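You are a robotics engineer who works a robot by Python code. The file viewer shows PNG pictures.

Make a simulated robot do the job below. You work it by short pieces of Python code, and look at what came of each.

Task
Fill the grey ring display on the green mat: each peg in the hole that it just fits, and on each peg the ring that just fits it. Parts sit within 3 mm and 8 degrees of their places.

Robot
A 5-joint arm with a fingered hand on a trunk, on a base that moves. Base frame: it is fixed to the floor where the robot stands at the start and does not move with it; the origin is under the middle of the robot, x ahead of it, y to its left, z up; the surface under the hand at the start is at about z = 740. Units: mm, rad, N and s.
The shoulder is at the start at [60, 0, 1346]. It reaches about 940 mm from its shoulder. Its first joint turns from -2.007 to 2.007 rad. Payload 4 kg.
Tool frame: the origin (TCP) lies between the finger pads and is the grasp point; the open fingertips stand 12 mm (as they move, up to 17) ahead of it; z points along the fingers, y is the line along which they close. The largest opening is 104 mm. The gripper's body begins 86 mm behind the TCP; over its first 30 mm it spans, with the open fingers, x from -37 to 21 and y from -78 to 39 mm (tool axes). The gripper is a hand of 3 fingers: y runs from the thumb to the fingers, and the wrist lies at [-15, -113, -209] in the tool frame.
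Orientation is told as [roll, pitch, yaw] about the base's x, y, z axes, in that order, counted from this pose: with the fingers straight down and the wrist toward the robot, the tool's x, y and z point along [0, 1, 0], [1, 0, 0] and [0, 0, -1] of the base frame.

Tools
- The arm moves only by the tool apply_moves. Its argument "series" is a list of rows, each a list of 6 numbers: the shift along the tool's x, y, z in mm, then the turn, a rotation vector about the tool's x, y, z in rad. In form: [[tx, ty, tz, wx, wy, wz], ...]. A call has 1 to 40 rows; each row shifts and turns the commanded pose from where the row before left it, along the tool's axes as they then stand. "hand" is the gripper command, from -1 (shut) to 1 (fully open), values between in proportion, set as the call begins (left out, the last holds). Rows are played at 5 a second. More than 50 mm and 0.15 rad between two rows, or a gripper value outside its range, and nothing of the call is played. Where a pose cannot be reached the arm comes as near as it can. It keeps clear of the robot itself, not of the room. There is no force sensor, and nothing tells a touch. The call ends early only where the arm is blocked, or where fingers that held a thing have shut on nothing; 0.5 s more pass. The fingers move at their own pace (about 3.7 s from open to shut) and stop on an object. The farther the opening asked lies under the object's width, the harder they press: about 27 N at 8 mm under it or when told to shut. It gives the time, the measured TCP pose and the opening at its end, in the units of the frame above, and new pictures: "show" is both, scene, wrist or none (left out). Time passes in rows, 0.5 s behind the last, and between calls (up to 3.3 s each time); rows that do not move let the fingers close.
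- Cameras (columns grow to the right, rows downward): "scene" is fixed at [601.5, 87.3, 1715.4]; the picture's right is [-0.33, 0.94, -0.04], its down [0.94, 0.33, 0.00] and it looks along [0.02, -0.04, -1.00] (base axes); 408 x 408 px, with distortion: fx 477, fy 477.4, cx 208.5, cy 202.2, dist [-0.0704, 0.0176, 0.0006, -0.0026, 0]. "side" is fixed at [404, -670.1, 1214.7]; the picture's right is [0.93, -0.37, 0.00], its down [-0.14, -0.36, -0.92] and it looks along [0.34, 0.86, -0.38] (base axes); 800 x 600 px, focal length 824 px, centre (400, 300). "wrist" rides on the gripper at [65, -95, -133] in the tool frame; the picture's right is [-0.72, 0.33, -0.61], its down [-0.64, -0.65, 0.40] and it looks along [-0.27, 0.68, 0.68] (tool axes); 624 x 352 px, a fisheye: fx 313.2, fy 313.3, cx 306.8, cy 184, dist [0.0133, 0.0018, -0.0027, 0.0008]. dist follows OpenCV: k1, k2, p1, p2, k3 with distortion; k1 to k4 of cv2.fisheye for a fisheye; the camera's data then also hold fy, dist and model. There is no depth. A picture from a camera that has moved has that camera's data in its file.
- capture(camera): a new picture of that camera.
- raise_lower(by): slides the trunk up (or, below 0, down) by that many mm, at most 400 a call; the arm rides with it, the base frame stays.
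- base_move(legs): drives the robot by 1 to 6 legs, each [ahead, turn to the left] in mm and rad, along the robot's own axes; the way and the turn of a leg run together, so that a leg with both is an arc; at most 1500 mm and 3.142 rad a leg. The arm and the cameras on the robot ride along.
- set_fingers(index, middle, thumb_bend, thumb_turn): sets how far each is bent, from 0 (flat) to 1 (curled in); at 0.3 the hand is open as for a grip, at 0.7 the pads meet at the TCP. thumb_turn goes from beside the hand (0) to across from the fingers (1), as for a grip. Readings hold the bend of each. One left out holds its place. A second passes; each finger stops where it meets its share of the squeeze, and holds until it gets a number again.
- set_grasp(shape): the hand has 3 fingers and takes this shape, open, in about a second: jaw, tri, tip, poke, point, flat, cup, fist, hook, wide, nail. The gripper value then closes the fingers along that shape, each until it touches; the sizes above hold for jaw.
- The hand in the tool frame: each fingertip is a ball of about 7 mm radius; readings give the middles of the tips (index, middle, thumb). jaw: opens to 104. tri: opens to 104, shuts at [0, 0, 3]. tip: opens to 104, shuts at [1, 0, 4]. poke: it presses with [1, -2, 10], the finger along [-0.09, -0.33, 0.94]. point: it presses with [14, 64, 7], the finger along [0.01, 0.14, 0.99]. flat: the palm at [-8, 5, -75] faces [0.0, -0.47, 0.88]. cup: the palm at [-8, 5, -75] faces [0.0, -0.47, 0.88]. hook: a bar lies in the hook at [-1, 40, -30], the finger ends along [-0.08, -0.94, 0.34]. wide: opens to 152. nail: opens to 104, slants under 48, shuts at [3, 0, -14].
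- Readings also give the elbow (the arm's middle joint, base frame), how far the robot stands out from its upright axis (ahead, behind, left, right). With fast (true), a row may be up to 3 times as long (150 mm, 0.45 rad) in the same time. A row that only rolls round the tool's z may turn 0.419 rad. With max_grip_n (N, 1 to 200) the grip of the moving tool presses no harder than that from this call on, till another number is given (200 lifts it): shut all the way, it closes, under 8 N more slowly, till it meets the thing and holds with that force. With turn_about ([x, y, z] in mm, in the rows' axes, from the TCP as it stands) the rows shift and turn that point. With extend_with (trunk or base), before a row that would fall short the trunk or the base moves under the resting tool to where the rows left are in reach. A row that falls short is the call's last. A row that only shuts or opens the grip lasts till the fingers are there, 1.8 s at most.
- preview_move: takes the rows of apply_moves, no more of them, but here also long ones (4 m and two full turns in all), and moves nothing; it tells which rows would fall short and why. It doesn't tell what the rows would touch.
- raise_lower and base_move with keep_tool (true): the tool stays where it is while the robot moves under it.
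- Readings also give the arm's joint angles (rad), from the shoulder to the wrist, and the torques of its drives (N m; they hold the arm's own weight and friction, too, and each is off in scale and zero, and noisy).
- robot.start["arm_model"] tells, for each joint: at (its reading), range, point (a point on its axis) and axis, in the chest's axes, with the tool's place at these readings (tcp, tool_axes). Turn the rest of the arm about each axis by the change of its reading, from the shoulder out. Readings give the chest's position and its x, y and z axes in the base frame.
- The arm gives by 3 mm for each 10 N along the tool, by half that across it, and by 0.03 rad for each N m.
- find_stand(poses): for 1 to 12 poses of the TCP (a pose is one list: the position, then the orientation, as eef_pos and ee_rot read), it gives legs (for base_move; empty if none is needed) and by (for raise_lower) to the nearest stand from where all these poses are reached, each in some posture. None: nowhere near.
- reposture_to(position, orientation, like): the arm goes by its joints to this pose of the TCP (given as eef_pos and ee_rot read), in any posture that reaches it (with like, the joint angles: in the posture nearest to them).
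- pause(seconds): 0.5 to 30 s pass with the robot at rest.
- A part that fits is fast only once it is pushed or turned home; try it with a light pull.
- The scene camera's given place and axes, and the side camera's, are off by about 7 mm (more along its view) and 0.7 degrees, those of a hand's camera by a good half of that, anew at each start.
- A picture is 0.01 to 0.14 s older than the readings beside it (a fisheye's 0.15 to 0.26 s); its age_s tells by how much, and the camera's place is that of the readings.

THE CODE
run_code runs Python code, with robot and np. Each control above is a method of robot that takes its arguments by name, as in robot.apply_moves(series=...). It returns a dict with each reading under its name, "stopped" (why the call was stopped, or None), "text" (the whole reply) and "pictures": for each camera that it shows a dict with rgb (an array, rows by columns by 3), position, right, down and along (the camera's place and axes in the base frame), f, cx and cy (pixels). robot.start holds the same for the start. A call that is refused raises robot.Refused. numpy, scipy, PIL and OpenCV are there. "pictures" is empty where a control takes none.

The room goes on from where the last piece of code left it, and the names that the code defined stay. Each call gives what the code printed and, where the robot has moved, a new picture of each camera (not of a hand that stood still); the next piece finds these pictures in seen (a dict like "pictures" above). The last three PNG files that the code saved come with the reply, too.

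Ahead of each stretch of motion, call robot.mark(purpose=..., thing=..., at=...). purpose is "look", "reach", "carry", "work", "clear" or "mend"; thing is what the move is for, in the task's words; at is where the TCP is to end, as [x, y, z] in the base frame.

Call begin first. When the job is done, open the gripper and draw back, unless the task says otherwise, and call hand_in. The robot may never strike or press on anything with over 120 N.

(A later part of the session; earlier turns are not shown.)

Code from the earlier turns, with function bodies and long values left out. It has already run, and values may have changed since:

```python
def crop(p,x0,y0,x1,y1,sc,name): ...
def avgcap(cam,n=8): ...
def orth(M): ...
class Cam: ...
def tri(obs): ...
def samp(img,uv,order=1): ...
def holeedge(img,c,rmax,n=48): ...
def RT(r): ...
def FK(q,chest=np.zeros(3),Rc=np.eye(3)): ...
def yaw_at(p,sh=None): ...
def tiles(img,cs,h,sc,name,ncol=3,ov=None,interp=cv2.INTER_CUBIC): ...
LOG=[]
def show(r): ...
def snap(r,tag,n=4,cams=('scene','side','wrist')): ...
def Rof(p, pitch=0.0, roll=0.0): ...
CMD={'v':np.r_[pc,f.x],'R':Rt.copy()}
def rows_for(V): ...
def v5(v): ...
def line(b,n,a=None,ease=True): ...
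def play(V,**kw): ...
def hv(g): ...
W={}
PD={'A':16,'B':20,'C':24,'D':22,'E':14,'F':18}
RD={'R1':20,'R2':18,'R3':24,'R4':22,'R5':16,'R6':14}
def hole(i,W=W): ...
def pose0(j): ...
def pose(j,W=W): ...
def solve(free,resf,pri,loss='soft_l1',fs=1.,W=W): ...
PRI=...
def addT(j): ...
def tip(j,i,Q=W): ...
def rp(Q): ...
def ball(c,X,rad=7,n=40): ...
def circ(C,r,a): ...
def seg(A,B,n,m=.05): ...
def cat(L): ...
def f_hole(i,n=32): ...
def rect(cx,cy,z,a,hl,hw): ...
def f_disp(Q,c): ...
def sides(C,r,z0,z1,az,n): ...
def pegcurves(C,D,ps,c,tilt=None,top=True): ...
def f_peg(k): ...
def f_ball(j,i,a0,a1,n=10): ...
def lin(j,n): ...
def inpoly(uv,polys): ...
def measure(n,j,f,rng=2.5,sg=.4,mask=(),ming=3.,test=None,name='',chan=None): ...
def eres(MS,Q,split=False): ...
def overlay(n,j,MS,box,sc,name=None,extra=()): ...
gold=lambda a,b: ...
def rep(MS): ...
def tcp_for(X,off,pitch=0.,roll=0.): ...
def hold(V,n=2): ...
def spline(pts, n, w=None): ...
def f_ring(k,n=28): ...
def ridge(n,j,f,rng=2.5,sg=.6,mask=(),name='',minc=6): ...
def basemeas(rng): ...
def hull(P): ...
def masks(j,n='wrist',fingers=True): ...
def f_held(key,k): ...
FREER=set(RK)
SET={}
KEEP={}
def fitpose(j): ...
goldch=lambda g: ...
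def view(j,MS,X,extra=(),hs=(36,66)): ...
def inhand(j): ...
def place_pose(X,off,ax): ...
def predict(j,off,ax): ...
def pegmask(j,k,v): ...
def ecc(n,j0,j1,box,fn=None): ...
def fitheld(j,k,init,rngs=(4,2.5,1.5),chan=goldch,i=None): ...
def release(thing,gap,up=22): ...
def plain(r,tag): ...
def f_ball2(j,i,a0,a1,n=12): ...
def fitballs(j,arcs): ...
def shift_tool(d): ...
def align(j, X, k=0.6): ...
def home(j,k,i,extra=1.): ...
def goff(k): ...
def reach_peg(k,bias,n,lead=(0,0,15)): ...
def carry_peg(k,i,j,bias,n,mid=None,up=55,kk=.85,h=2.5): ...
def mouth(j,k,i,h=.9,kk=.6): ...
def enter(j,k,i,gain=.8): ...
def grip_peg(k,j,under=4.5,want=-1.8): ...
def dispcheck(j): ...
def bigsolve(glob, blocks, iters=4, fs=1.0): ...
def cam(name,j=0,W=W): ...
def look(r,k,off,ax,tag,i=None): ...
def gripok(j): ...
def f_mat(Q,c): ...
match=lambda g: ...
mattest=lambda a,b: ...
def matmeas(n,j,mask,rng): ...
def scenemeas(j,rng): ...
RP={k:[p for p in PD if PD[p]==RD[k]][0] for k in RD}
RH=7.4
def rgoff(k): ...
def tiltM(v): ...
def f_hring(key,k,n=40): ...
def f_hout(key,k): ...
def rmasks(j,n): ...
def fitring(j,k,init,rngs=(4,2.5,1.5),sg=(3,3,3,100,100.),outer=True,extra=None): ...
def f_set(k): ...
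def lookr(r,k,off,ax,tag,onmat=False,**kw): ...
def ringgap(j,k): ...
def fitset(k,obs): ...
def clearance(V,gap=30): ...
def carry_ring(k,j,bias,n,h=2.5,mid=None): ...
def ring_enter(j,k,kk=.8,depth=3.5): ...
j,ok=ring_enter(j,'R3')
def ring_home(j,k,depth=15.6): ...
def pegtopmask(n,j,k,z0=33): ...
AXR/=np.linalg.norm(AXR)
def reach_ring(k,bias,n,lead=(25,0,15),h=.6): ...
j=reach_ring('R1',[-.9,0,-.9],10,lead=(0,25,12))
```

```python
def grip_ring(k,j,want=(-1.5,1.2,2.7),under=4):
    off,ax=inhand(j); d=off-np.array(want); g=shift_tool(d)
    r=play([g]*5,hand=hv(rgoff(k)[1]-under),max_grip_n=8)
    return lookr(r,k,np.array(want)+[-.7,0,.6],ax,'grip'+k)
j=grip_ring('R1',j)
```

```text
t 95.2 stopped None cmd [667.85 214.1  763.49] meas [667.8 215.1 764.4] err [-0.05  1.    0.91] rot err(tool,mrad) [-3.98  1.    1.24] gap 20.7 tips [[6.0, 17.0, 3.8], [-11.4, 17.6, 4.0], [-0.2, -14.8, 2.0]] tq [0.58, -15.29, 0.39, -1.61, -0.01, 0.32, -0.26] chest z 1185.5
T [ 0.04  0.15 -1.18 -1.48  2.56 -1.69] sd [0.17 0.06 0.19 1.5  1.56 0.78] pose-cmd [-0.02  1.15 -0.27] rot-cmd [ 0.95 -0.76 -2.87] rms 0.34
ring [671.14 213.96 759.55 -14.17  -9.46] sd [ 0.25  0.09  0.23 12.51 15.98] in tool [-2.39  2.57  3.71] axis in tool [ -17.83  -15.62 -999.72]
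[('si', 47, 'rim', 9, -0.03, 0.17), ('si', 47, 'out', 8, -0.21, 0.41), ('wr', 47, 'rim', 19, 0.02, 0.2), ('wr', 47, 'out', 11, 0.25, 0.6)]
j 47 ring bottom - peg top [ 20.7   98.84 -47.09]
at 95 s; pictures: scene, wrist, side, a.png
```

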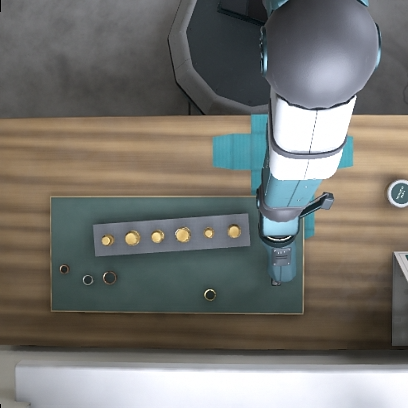

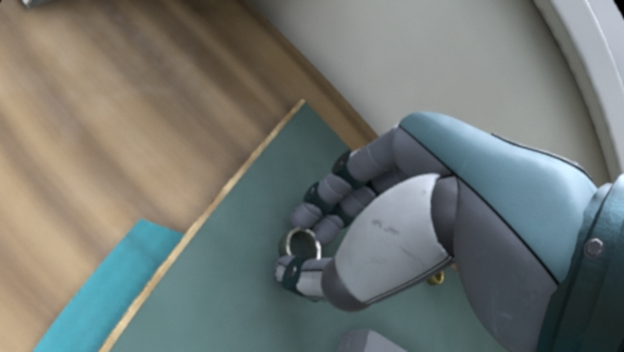

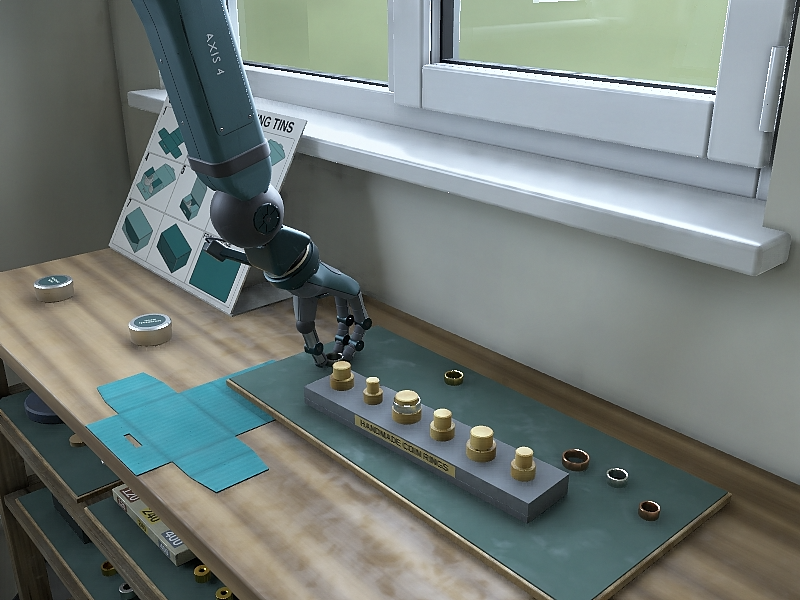

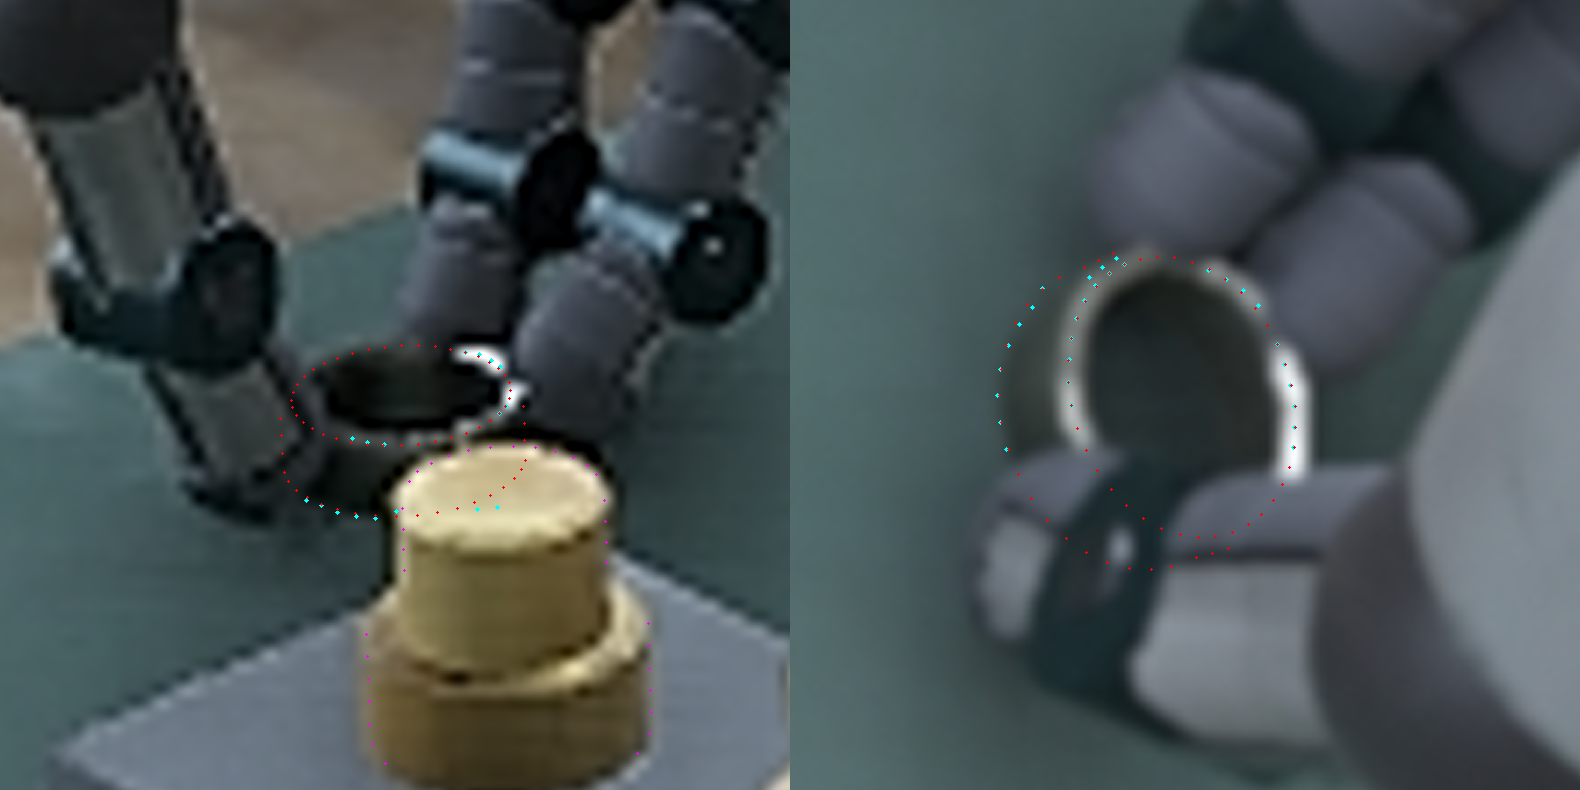

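```python
def lift_ring(k,j):
    off,ax=inhand(j); robot.mark(purpose='carry',thing='%d mm ring'%RD[k],at=(hole(SET[RP[k]])+[0,3,23]).tolist()); c=CMD['v']
    r=play(hold([c+[0,0,z,0,0] for z in(.7,1.4,5,14)],1)); return lookr(r,k,np.array([off[0],1.2,4.]),ax,'lift'+k)
j=lift_ring('R1',j)
```

```text
t 96.8 stopped None cmd [667.85 214.1  777.49] meas [666.6 215.5 778.1] err [-1.25  1.4   0.61] rot err(tool,mrad) [ 0.99  1.   -0.83] gap 19.7 tips [[6.3, 15.9, 4.0], [-11.4, 17.6, 4.0], [0.5, -15.7, 3.4]] tq [0.5, -17.75, 0.03, -4.02, -0.03, -0.56, -0.07] chest z 1185.5
T [ 0.15 -0.52 -1.84 -1.74  2.3  -2.09] sd [0.18 0.07 0.2  1.61 1.56 0.86] pose-cmd [-1.1   0.88 -1.23] rot-cmd [-1.19  3.6  -1.28] rms 0.36
ring [669.13 213.51 772.84 -28.22 -44.19] sd [ 0.19  0.12  0.13 17.42 12.84] in tool [-2.21  1.66  3.45] axis in tool [ -44.93  -46.59 -997.9 ]
[('si', 48, 'rim', 27, -0.03, 0.43), ('si', 48, 'out', 17, -0.11, 0.4), ('wr', 48, 'rim', 17, 0.07, 0.38), ('wr', 48, 'out', 8, 0.83, 0.87)]
j 48 ring bottom - peg top [ 18.8   98.65 -33.8 ]
at 97 s; pictures: scene, wrist, side, a.png
```

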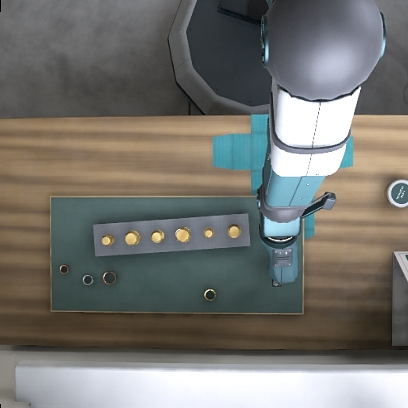

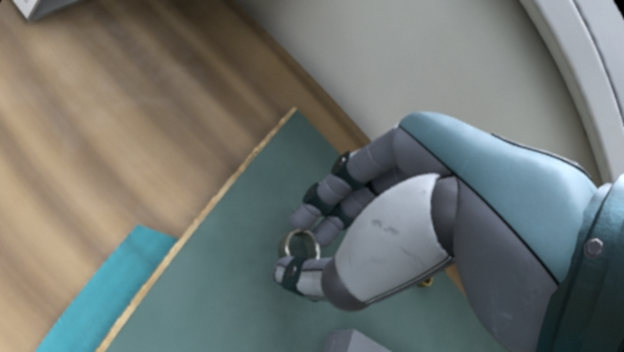

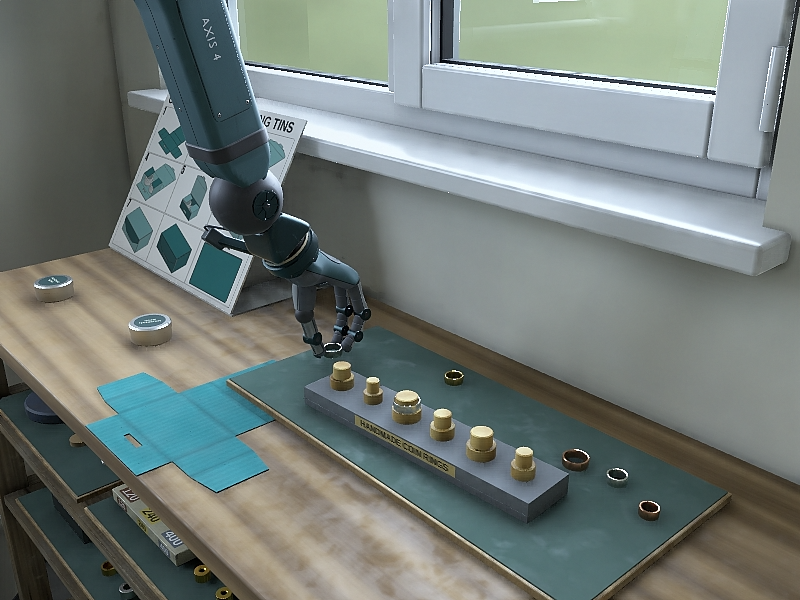

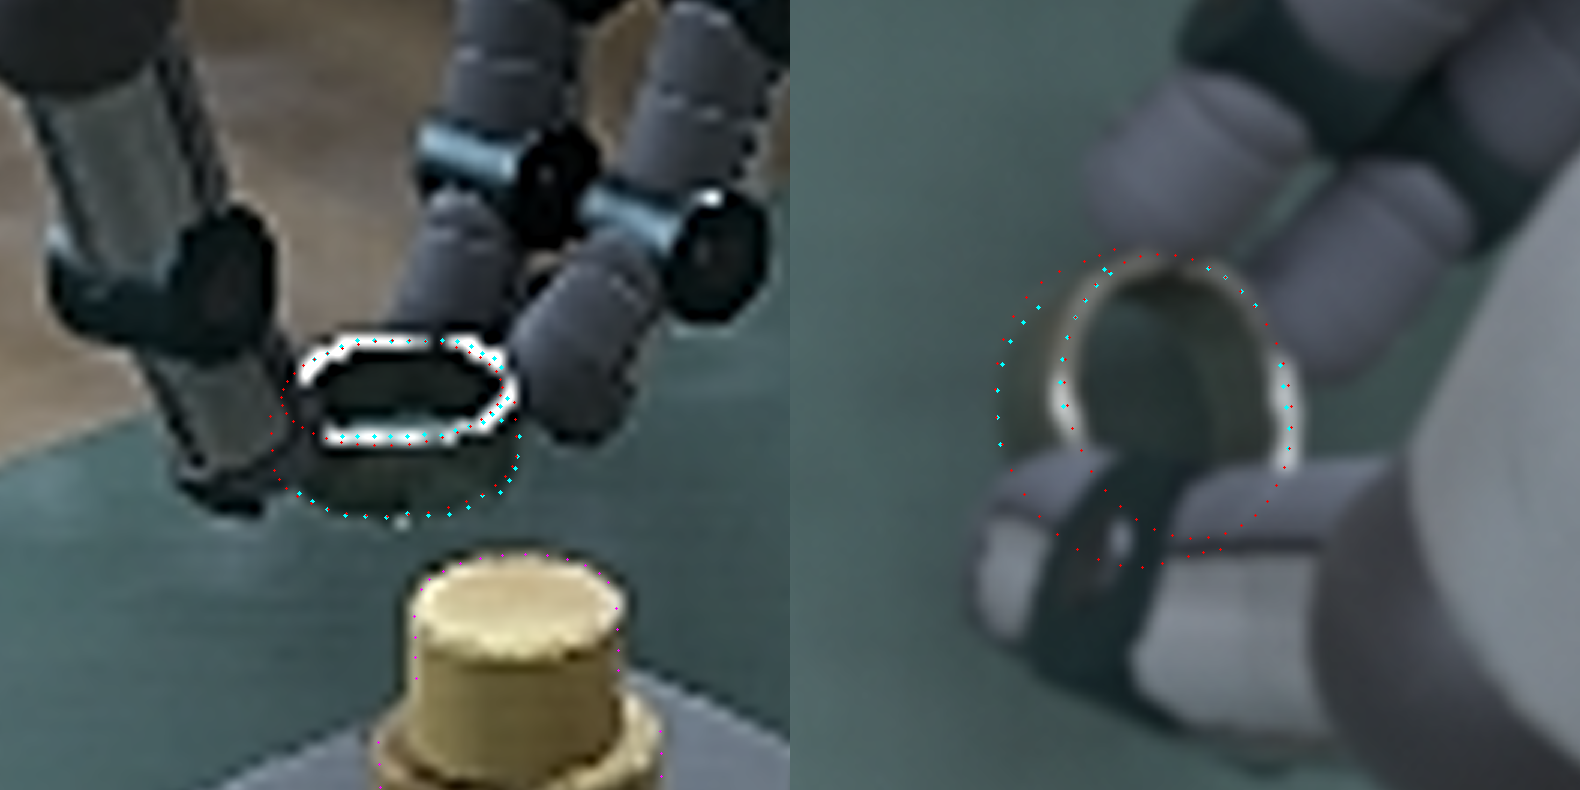

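```python
W['P%d'%j][3:]*=.4; W['P%d'%j][2]-=.5
j=carry_ring('R1',j,[-.5,.5,-.8],8)
```

```text
clear 9.081086048619568
t 99.2 stopped None cmd [648.96 116.56 813.87] meas [647.  117.6 814.2] err [-1.96  1.04  0.33] rot err(tool,mrad) [ 3.04 -2.2  -1.64] gap 20.1 tips [[5.1, 16.9, 3.5], [-11.2, 16.7, 4.8], [0.3, -17.0, 3.4]] tq [0.44, -16.39, 0.45, -3.34, -0.02, -0.58, -0.13] chest z 1185.5
T [ 0.74 -0.45 -0.28  1.07  4.86 -0.71] sd [0.06 0.07 0.13 0.6  0.87 0.42] pose-cmd [-1.22  0.59  0.06] rot-cmd [-1.77  7.33  0.91] rms 0.48
ring [649.76 114.59 809.47  19.34  24.24] sd [ 0.15  0.09  0.11 11.41  9.48] in tool [-2.85  1.48  4.49] axis in tool [  -7.91   -3.86 -999.96]
[('si', 49, 'rim', 27, -0.02, 0.17), ('si', 49, 'out', 15, -0.12, 0.4), ('wr', 49, 'rim', 18, -0.09, 0.35), ('wr', 49, 'out', 12, 0.15, 0.5)]
j 49 ring bottom - peg top [-0.93 -0.79  2.83]
at 99 s; pictures: scene, wrist, side, a.png
```

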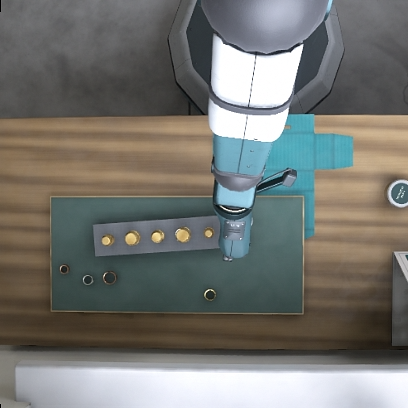

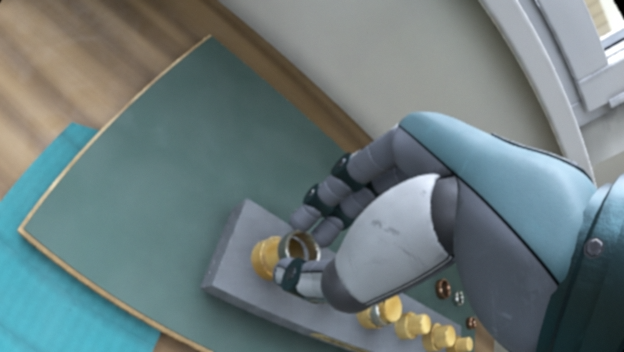

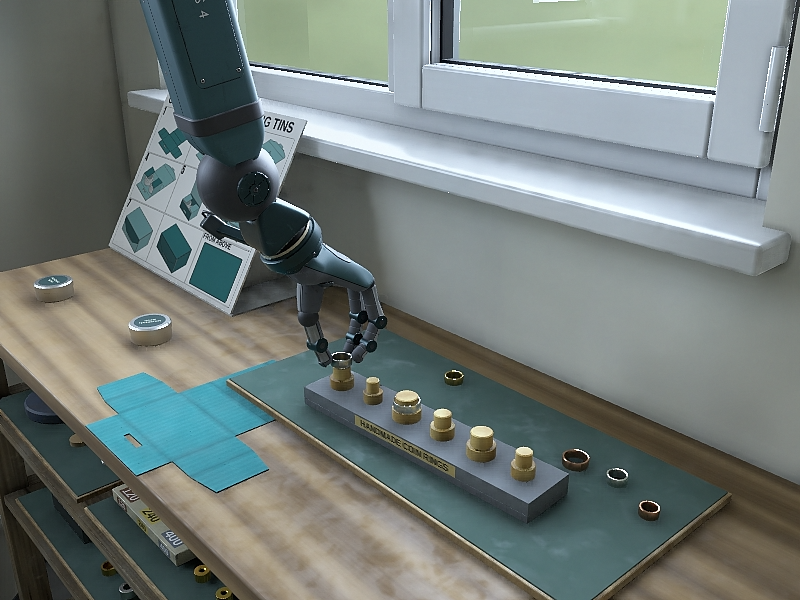

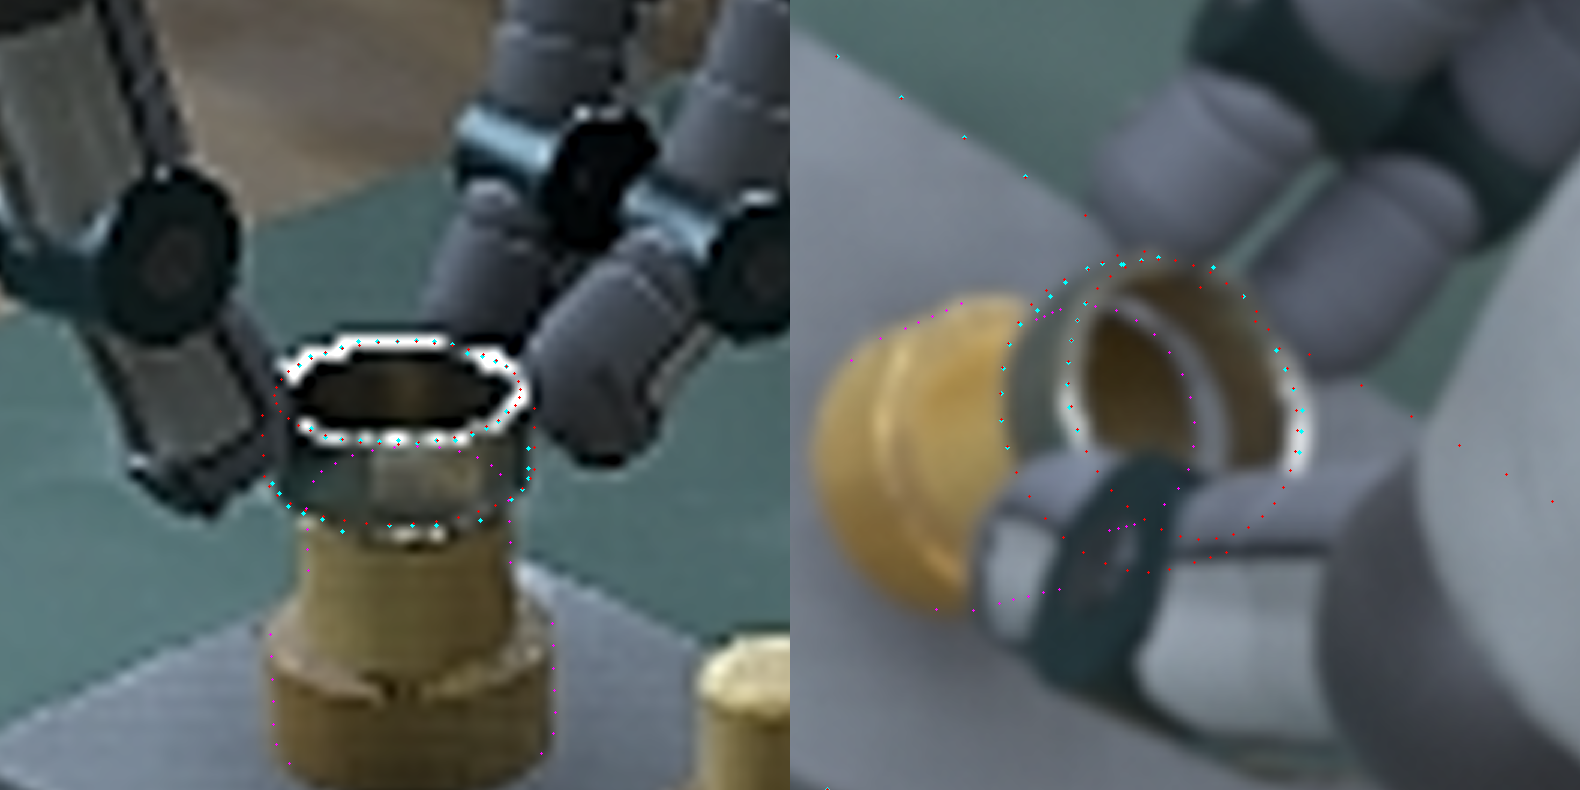

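```python
j,ok=ring_enter(j,'R1',kk=.6); print(ok)
if ok: j=ring_home(j,'R1',15.2)
```

```text
[ 0.77  0.58 -1.31 -0.01  0.02]
t 100.2 stopped None cmd [649.73 117.13 807.56] meas [649.3 116.8 806.5] err [-0.43 -0.33 -1.06] rot err(tool,mrad) [ 1.78 -1.54 -3.08] gap 20.1 tips [[5.1, 16.9, 3.5], [-11.2, 16.7, 4.8], [0.3, -17.0, 3.4]] tq [0.97, -15.72, 0.74, -3.51, -0.01, -0.74, -0.17] chest z 1185.5
T [ 0.09  0.2   2.64  0.07  4.03 -2.96] sd [0.06 0.06 0.13 0.6  0.85 0.43] pose-cmd [-0.34 -0.13  1.58] rot-cmd [-1.8   5.47  0.11] rms 0.45
ring [651.73 114.   804.13  10.31  15.61] sd [ 0.2   0.12  0.12 13.07 10.52] in tool [-3.37  1.67  5.05] axis in tool [  -3.11    1.63 -999.99]
[('si', 50, 'rim', 24, 0.12, 0.28), ('si', 50, 'out', 16, -0.71, 0.62), ('wr', 50, 'rim', 18, -0.09, 0.54), ('wr', 50, 'out', 9, -0.15, 0.41)]
j 50 ring bottom - peg top [ 1.1  -1.32 -2.52]
True
t 101.4 stopped None cmd [648.9  118.12 794.87] meas [647.6 118.3 795.4] err [-1.3   0.18  0.53] rot err(tool,mrad) [-0.18  0.48 -0.82] gap 20.1 tips [[5.0, 16.3, 4.5], [-11.2, 16.7, 4.8], [0.3, -17.0, 3.4]] tq [0.73, -14.99, 0.23, -2.58, -0.04, -0.49, -0.17] chest z 1185.5
T [ 0.59  0.62  0.58 -0.38  4.84 -1.09] sd [0.07 0.06 0.15 0.93 0.83 0.6 ] pose-cmd [-0.71  0.79  1.11] rot-cmd [ 0.13  4.78 -0.27] rms 0.37
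ring [649.35 118.07 789.85  23.23 126.65] sd [ 0.31  0.12  0.31 37.3  27.45] in tool [-1.    1.01  6.13] axis in tool [ 103.67   40.28 -993.8 ]
[('si', 51, 'rim', 9, 0.12, 0.21), ('si', 51, 'out', 17, -0.19, 0.58), ('wr', 51, 'rim', 3, -0.08, 0.51), ('wr', 51, 'out', 7, 0.15, 0.97)]
j 51 ring bottom - peg top [ -1.37   1.9  -16.73]
at 101 s; pictures: scene, wrist, side, a.png
```

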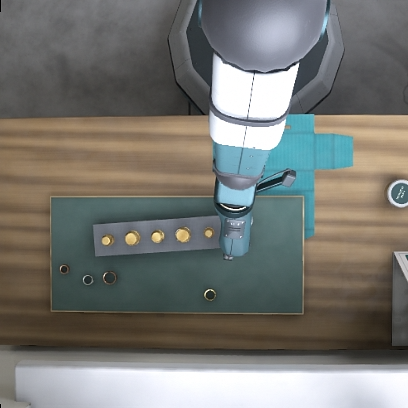

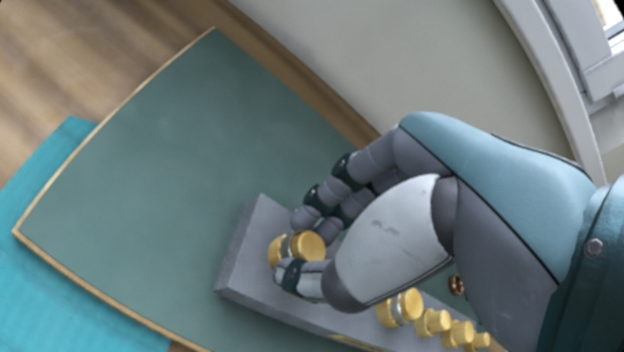

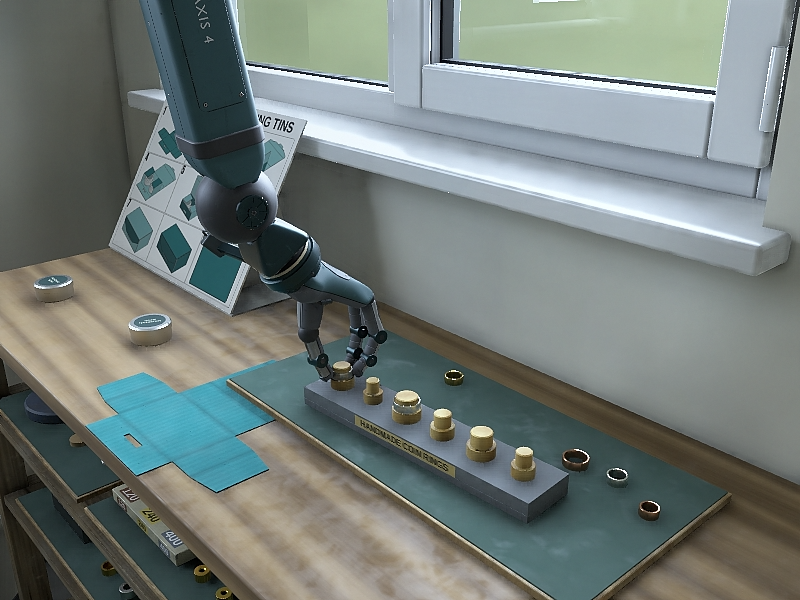

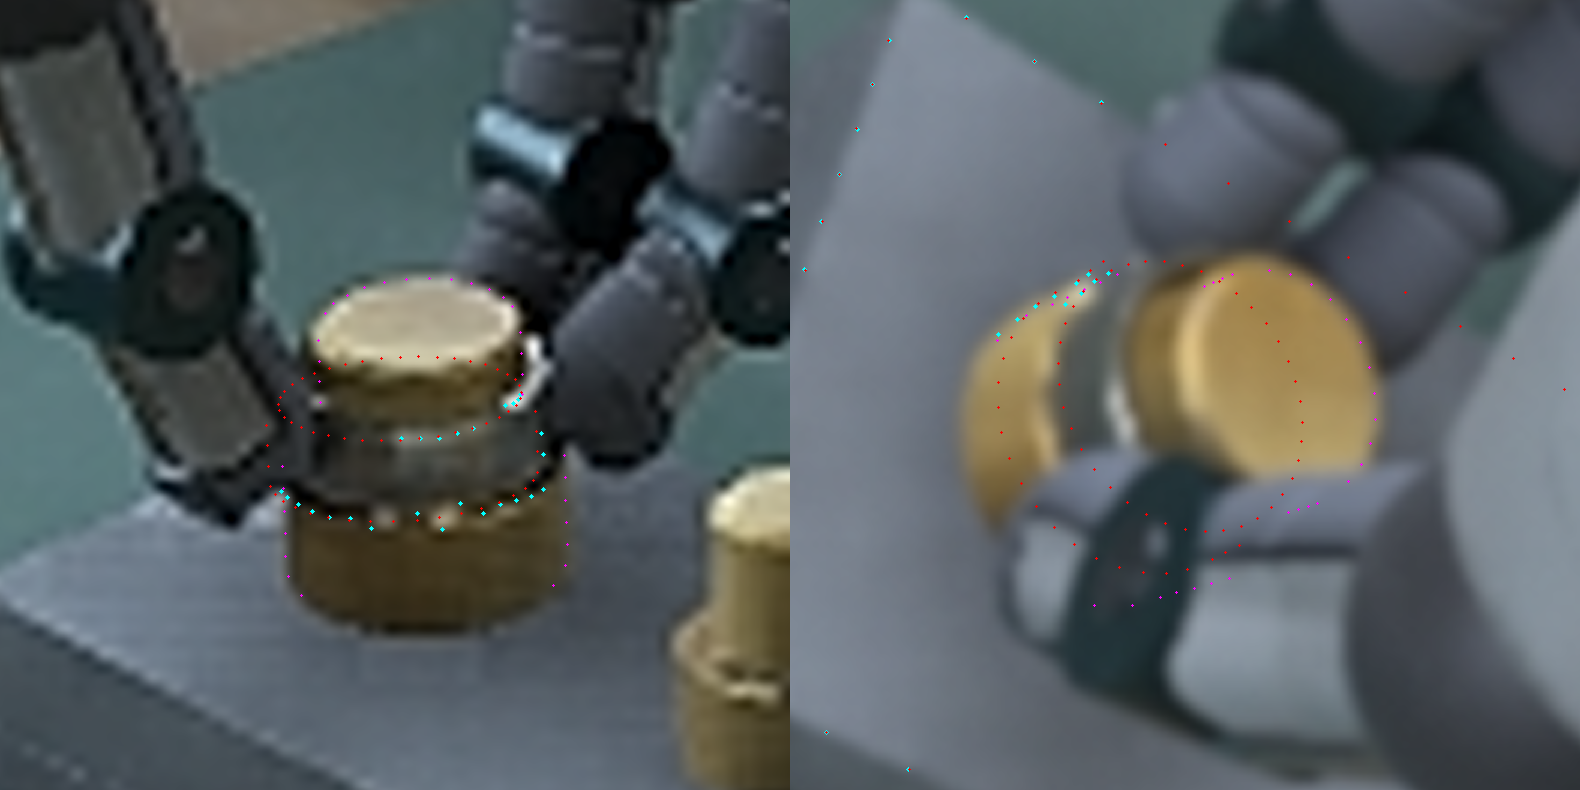

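```python
release('20 mm ring',32,up=23)
j=reach_ring('R2',[-.9,0,-1.1],9)
crop(LOG[j]['side'],320,345,560,495,6,'b.png')
```

```text
t 103.0 stopped None cmd [648.9  118.12 817.87] meas [647.4 118.7 817.4] err [-1.5   0.58 -0.47] rot err(tool,mrad) [-0.18  0.48 -0.82] gap 32.1 tips [[6.0, 23.3, 4.2], [-10.7, 22.8, 4.5], [0.2, -23.8, 3.2]] tq [0.3, -16.11, 0.38, -3.33, 0.0, -0.63, -0.08] chest z 1185.5
clear 6.398522874877699
t 105.4 stopped None cmd [788.04 115.18 765.2 ] meas [787.9 115.6 764.9] err [-0.14  0.42 -0.3 ] rot err(tool,mrad) [ 0.96 -0.   -2.44] gap 32.1 tips [[6.0, 23.3, 4.2], [-10.7, 22.8, 4.5], [0.2, -23.8, 3.2]] tq [0.52, -19.83, 0.42, -5.17, -0.01, -0.71, -0.15] chest z 1185.5
want [-2.    1.31  4.2 ]
T [-0.18  0.03 -0.09 -0.22  0.04  0.14] sd [0.35 0.56 0.58 1.45 1.92 1.13] pose-cmd [-0.32  0.45 -0.4 ] rot-cmd [-0.4   1.02  2.57] rms 0.25
ring [788.47 113.38 759.19   0.3   -1.31] sd [0.1  0.07 0.1  2.88 2.88] in tool [-2.26  0.35  5.65] axis in tool [ -16.55   -1.01 -999.86]
[('si', 52, 'rim', 40, -0.1, 0.25), ('si', 52, 'out', 22, 0.05, 0.52), ('wr', 52, 'rim', 31, 0.13, 0.25), ('wr', 52, 'out', 13, 0.34, 0.64)]
j 52 ring bottom - peg top [ 78.15 136.02 -47.16]
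at 105 s; pictures: scene, wrist, side, a.png, b.png
```

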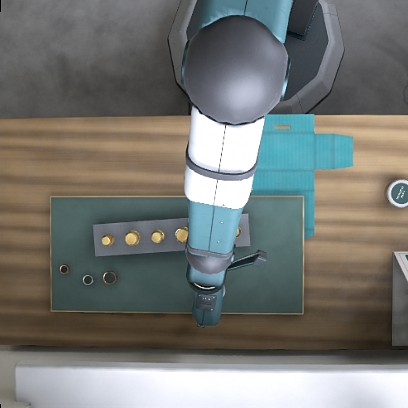

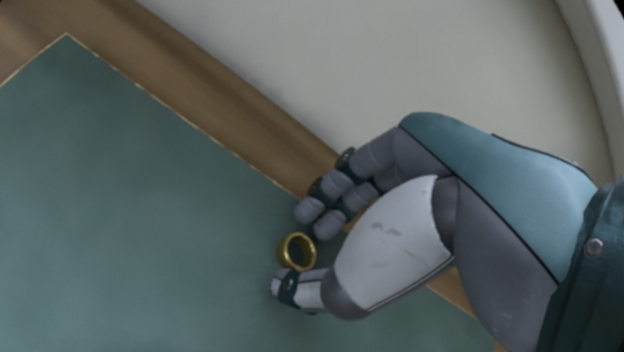

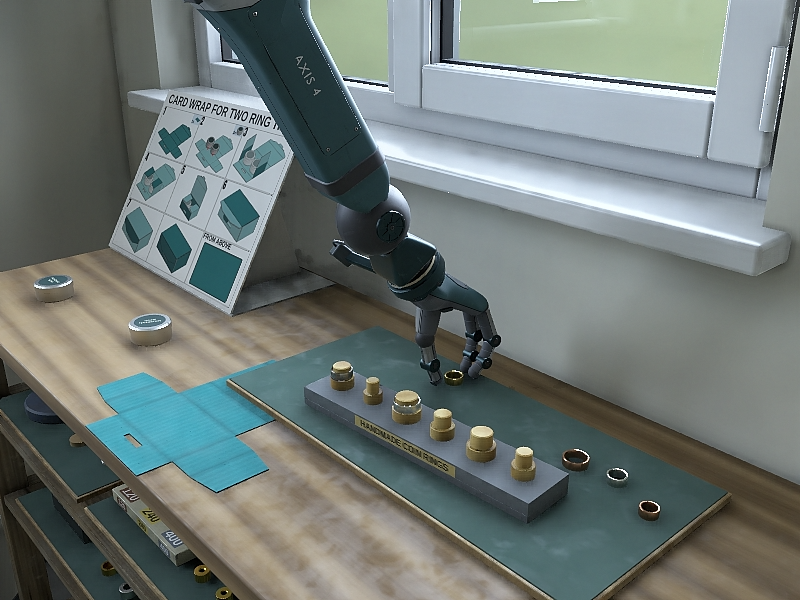

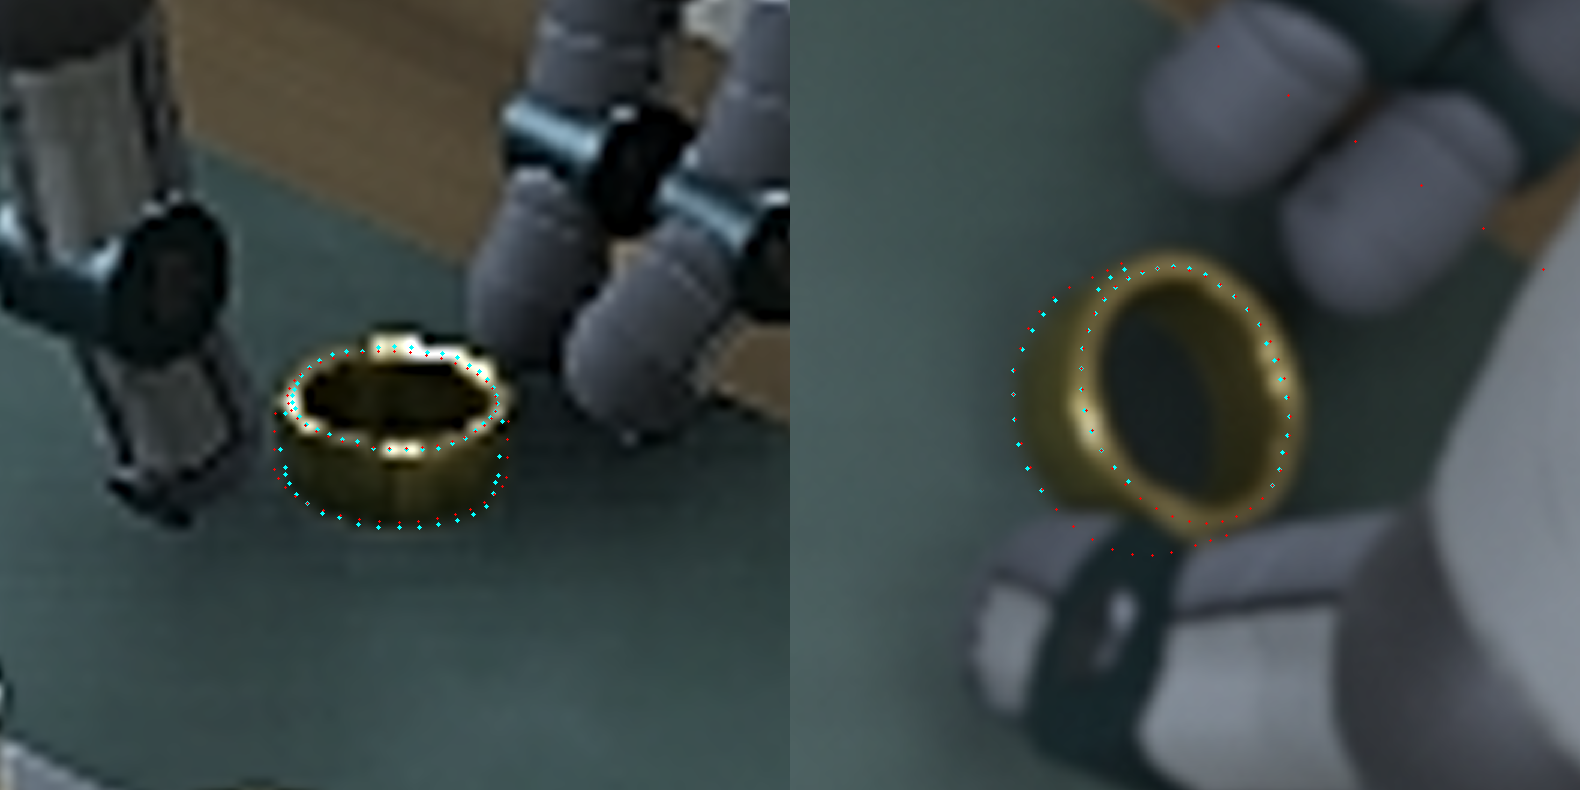

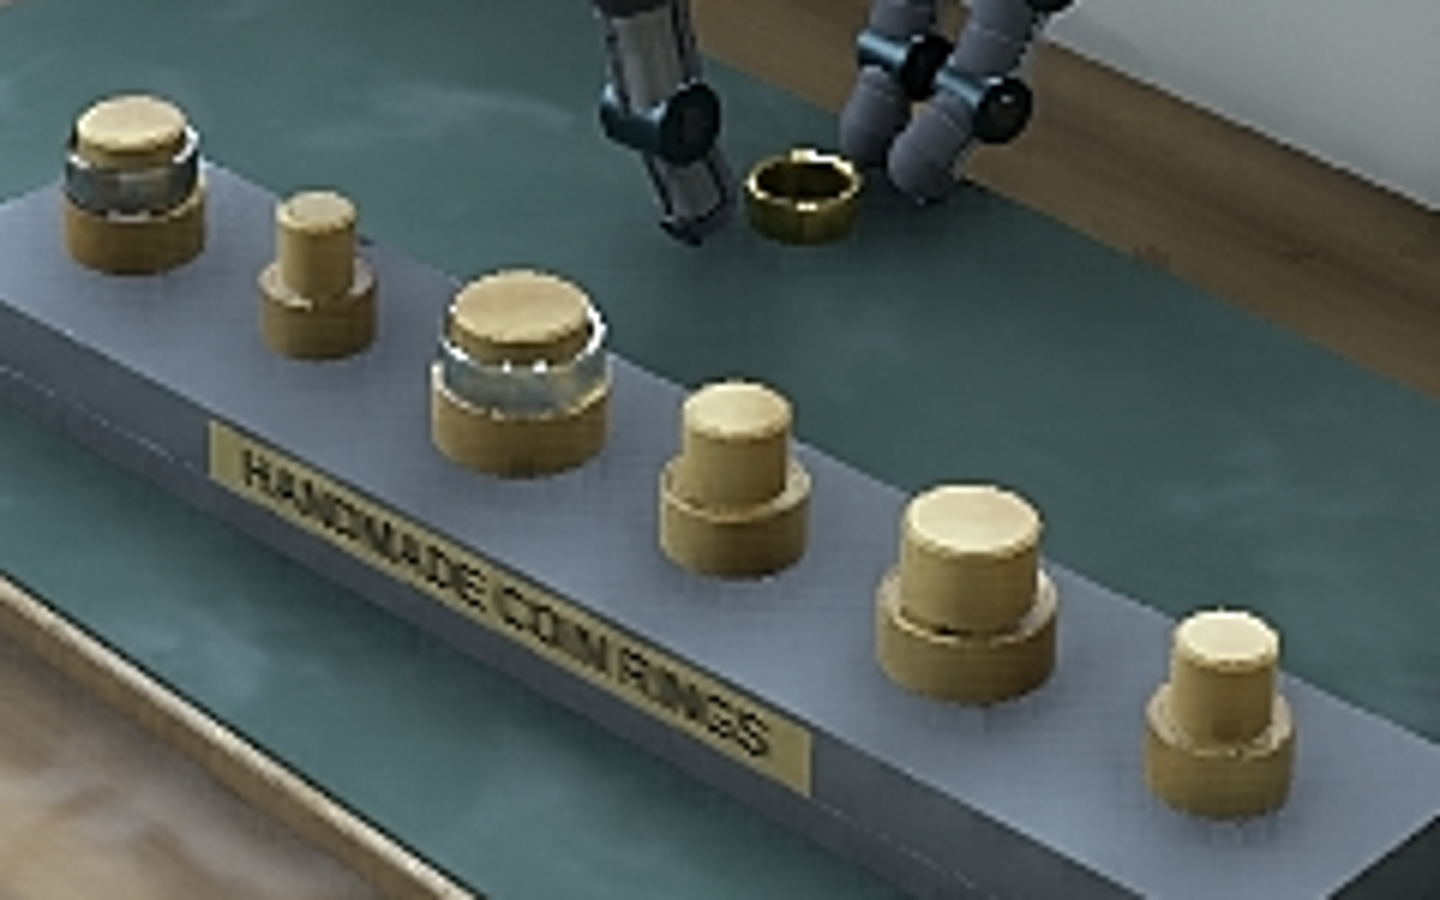

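```python
def joint(j):
    MS=KEEP[j]+LOG[j]['M2']; sd=solve(['T%d'%j,'P%d'%j],lambda Q:eres(MS,Q),PRI); print('joint in tool',inhand(j)[0],sd['T%d'%j][:3])
joint(j)
j=grip_ring('R2',j,want=(-1.4,1.4,3.1))
```

```text
joint in tool [-2.33  0.43  5.82] [0.25 0.3  0.34]
t 106.9 stopped None cmd [787.25 114.05 762.5 ] meas [785.  114.2 763.1] err [-2.25  0.15  0.6 ] rot err(tool,mrad) [ 0.95 -1.   -2.98] gap 17.6 tips [[6.6, 13.7, 4.0], [-11.4, 14.7, 4.4], [-0.3, -16.4, 2.7]] tq [0.26, -17.76, 0.44, -3.88, -0.05, -0.07, -0.14] chest z 1185.5
T [ 1.35 -0.4   0.47 -0.63 -0.5  -0.06] sd [0.35 0.56 0.57 1.44 1.92 1.14] pose-cmd [-0.9  -0.25  1.08] rot-cmd [-1.8   0.31  2.91] rms 0.24
ring [787.94 111.62 759.9  -17.06 -23.17] sd [ 0.2   0.1   0.13 14.46 11.63] in tool [-2.37  1.17  3.71] axis in tool [ -36.46  -21.53 -999.1 ]
[('si', 53, 'rim', 22, 0.01, 0.24), ('si', 53, 'out', 15, -0.19, 0.4), ('wr', 53, 'rim', 19, -0.08, 0.28), ('wr', 53, 'out', 10, 0.37, 0.51)]
j 53 ring bottom - peg top [ 77.75 134.44 -46.46]
at 107 s; pictures: scene, wrist, side, a.png
```

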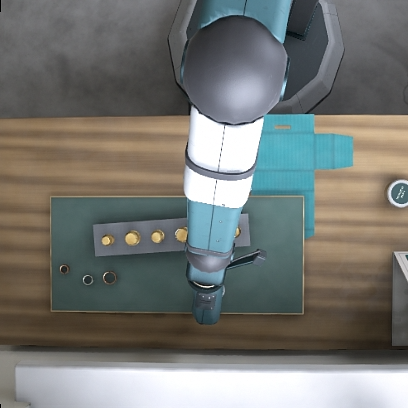

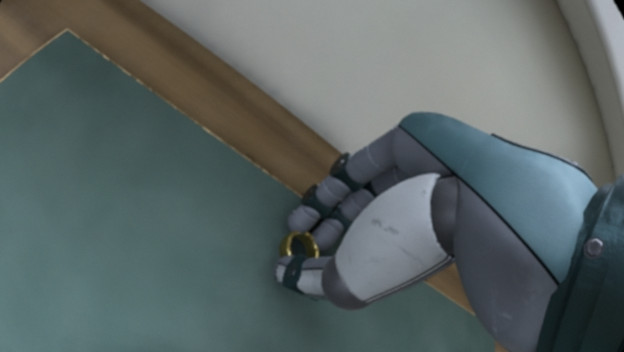

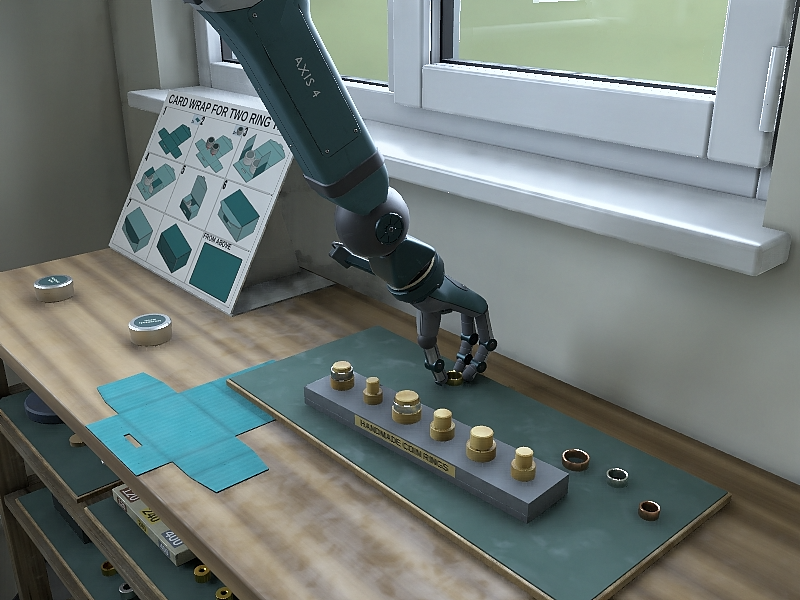

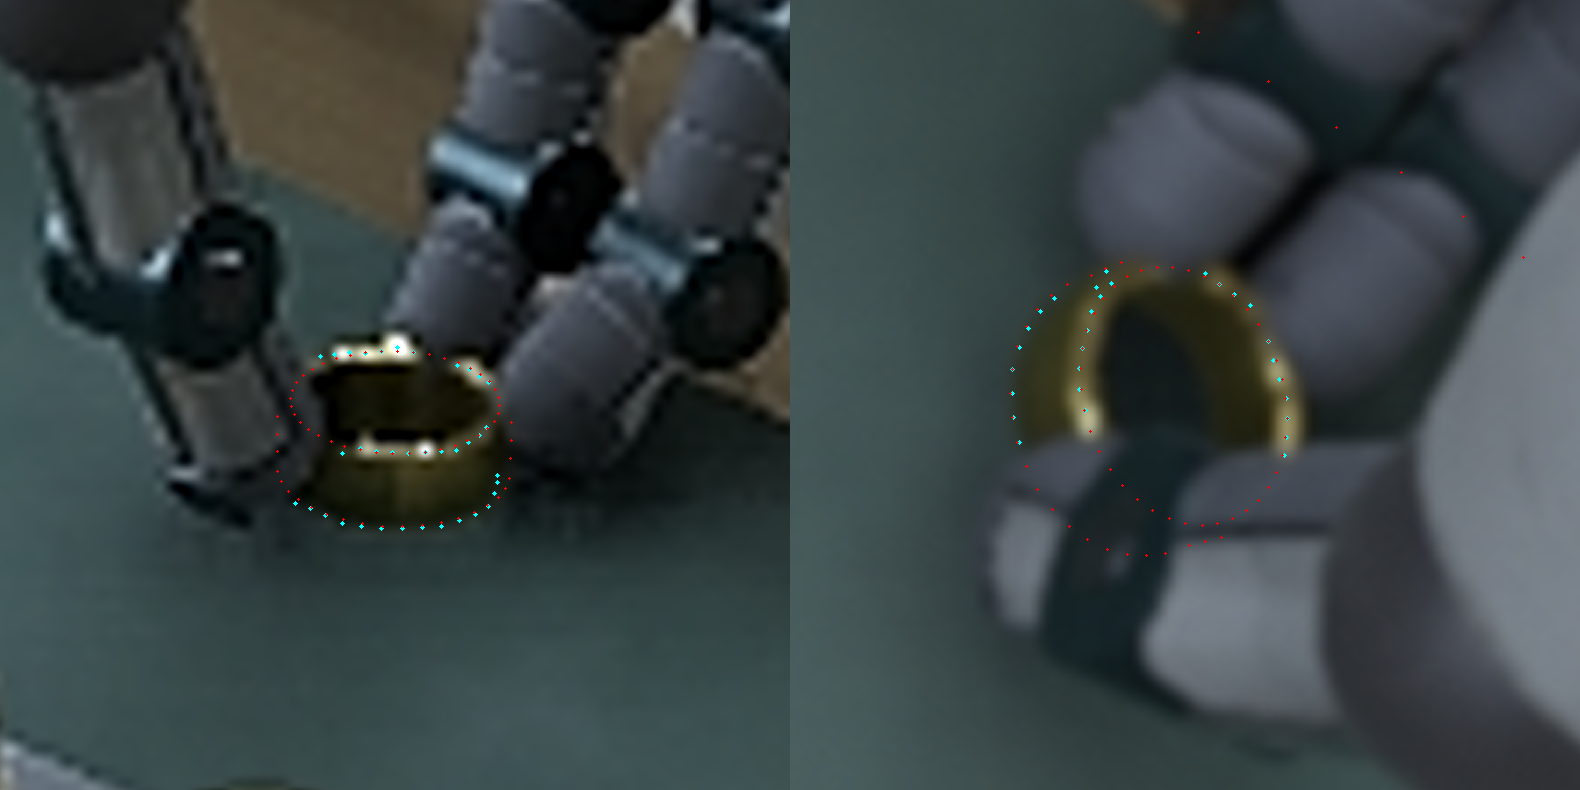

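```python
def carry_ring2(k,j,bias,n,h=2.3,mid=None):
    o,_=inhand(j); off=np.array([o[0]-.3,1.3,4.4]); ax=np.array([-.005,-.005,-1]); top=W['S'+RP[k]]+[0,0,W['ps'][5]]
    tgt=place_pose(top+[0,0,7.7+h],off,ax)-np.r_[bias,0,0]
    robot.mark(purpose='carry',thing='%d mm ring'%RD[k],at=(tgt[:3]-[0,0,16]).tolist())
    c=CMD['v']; P=[np.r_[c[:2],840,c[3:]]]+([] if mid is None else [np.r_[m,(c[3:]+tgt[3:])/2] for m in mid])+[tgt+[0,0,26,0,0],tgt]
    V=[c+[0,0,.8,0,0],c+[0,0,1.8,0,0]]+spline(P,n); cl=clearance(V); print('clear',cl); assert cl>4
    r=play(hold(V,3)); return lookr(r,k,off,ax,'above'+k)
j=carry_ring2('R2',j,[-1.,.4,-.4],10)
```

```text
clear 6.486573121534093
t 110.0 stopped None cmd [710.19 -20.28 813.45] meas [707.9 -19.6 812.7] err [-2.29  0.68 -0.75] rot err(tool,mrad) [-0.01 -1.01 -1.33] gap 17.9 tips [[5.9, 14.9, 4.3], [-10.9, 14.8, 3.3], [0.6, -16.7, 3.3]] tq [0.78, -17.21, 0.26, -4.23, -0.02, -0.61, -0.16] chest z 1185.5
T [ 0.02  0.27  0.68  1.03  1.89 -2.52] sd [0.2  0.4  0.15 0.79 0.88 0.44] pose-cmd [-2.27  0.95 -0.07] rot-cmd [ 0.03  1.94 -1.18] rms 0.4
ring [708.59 -21.59 809.45  -9.43  32.64] sd [ 0.16  0.08  0.09 15.17  9.24] in tool [-2.2   0.82  3.94] axis in tool [  26.97  -18.22 -999.47]
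[('si', 54, 'rim', 29, -0.01, 0.27), ('si', 54, 'out', 17, -0.2, 0.47), ('wr', 54, 'rim', 15, 0.07, 0.46), ('wr', 54, 'out', 11, 0.36, 0.34)]
j 54 ring bottom - peg top [-1.66  0.8   3.1 ]
at 110 s; pictures: scene, wrist, side, a.png
```

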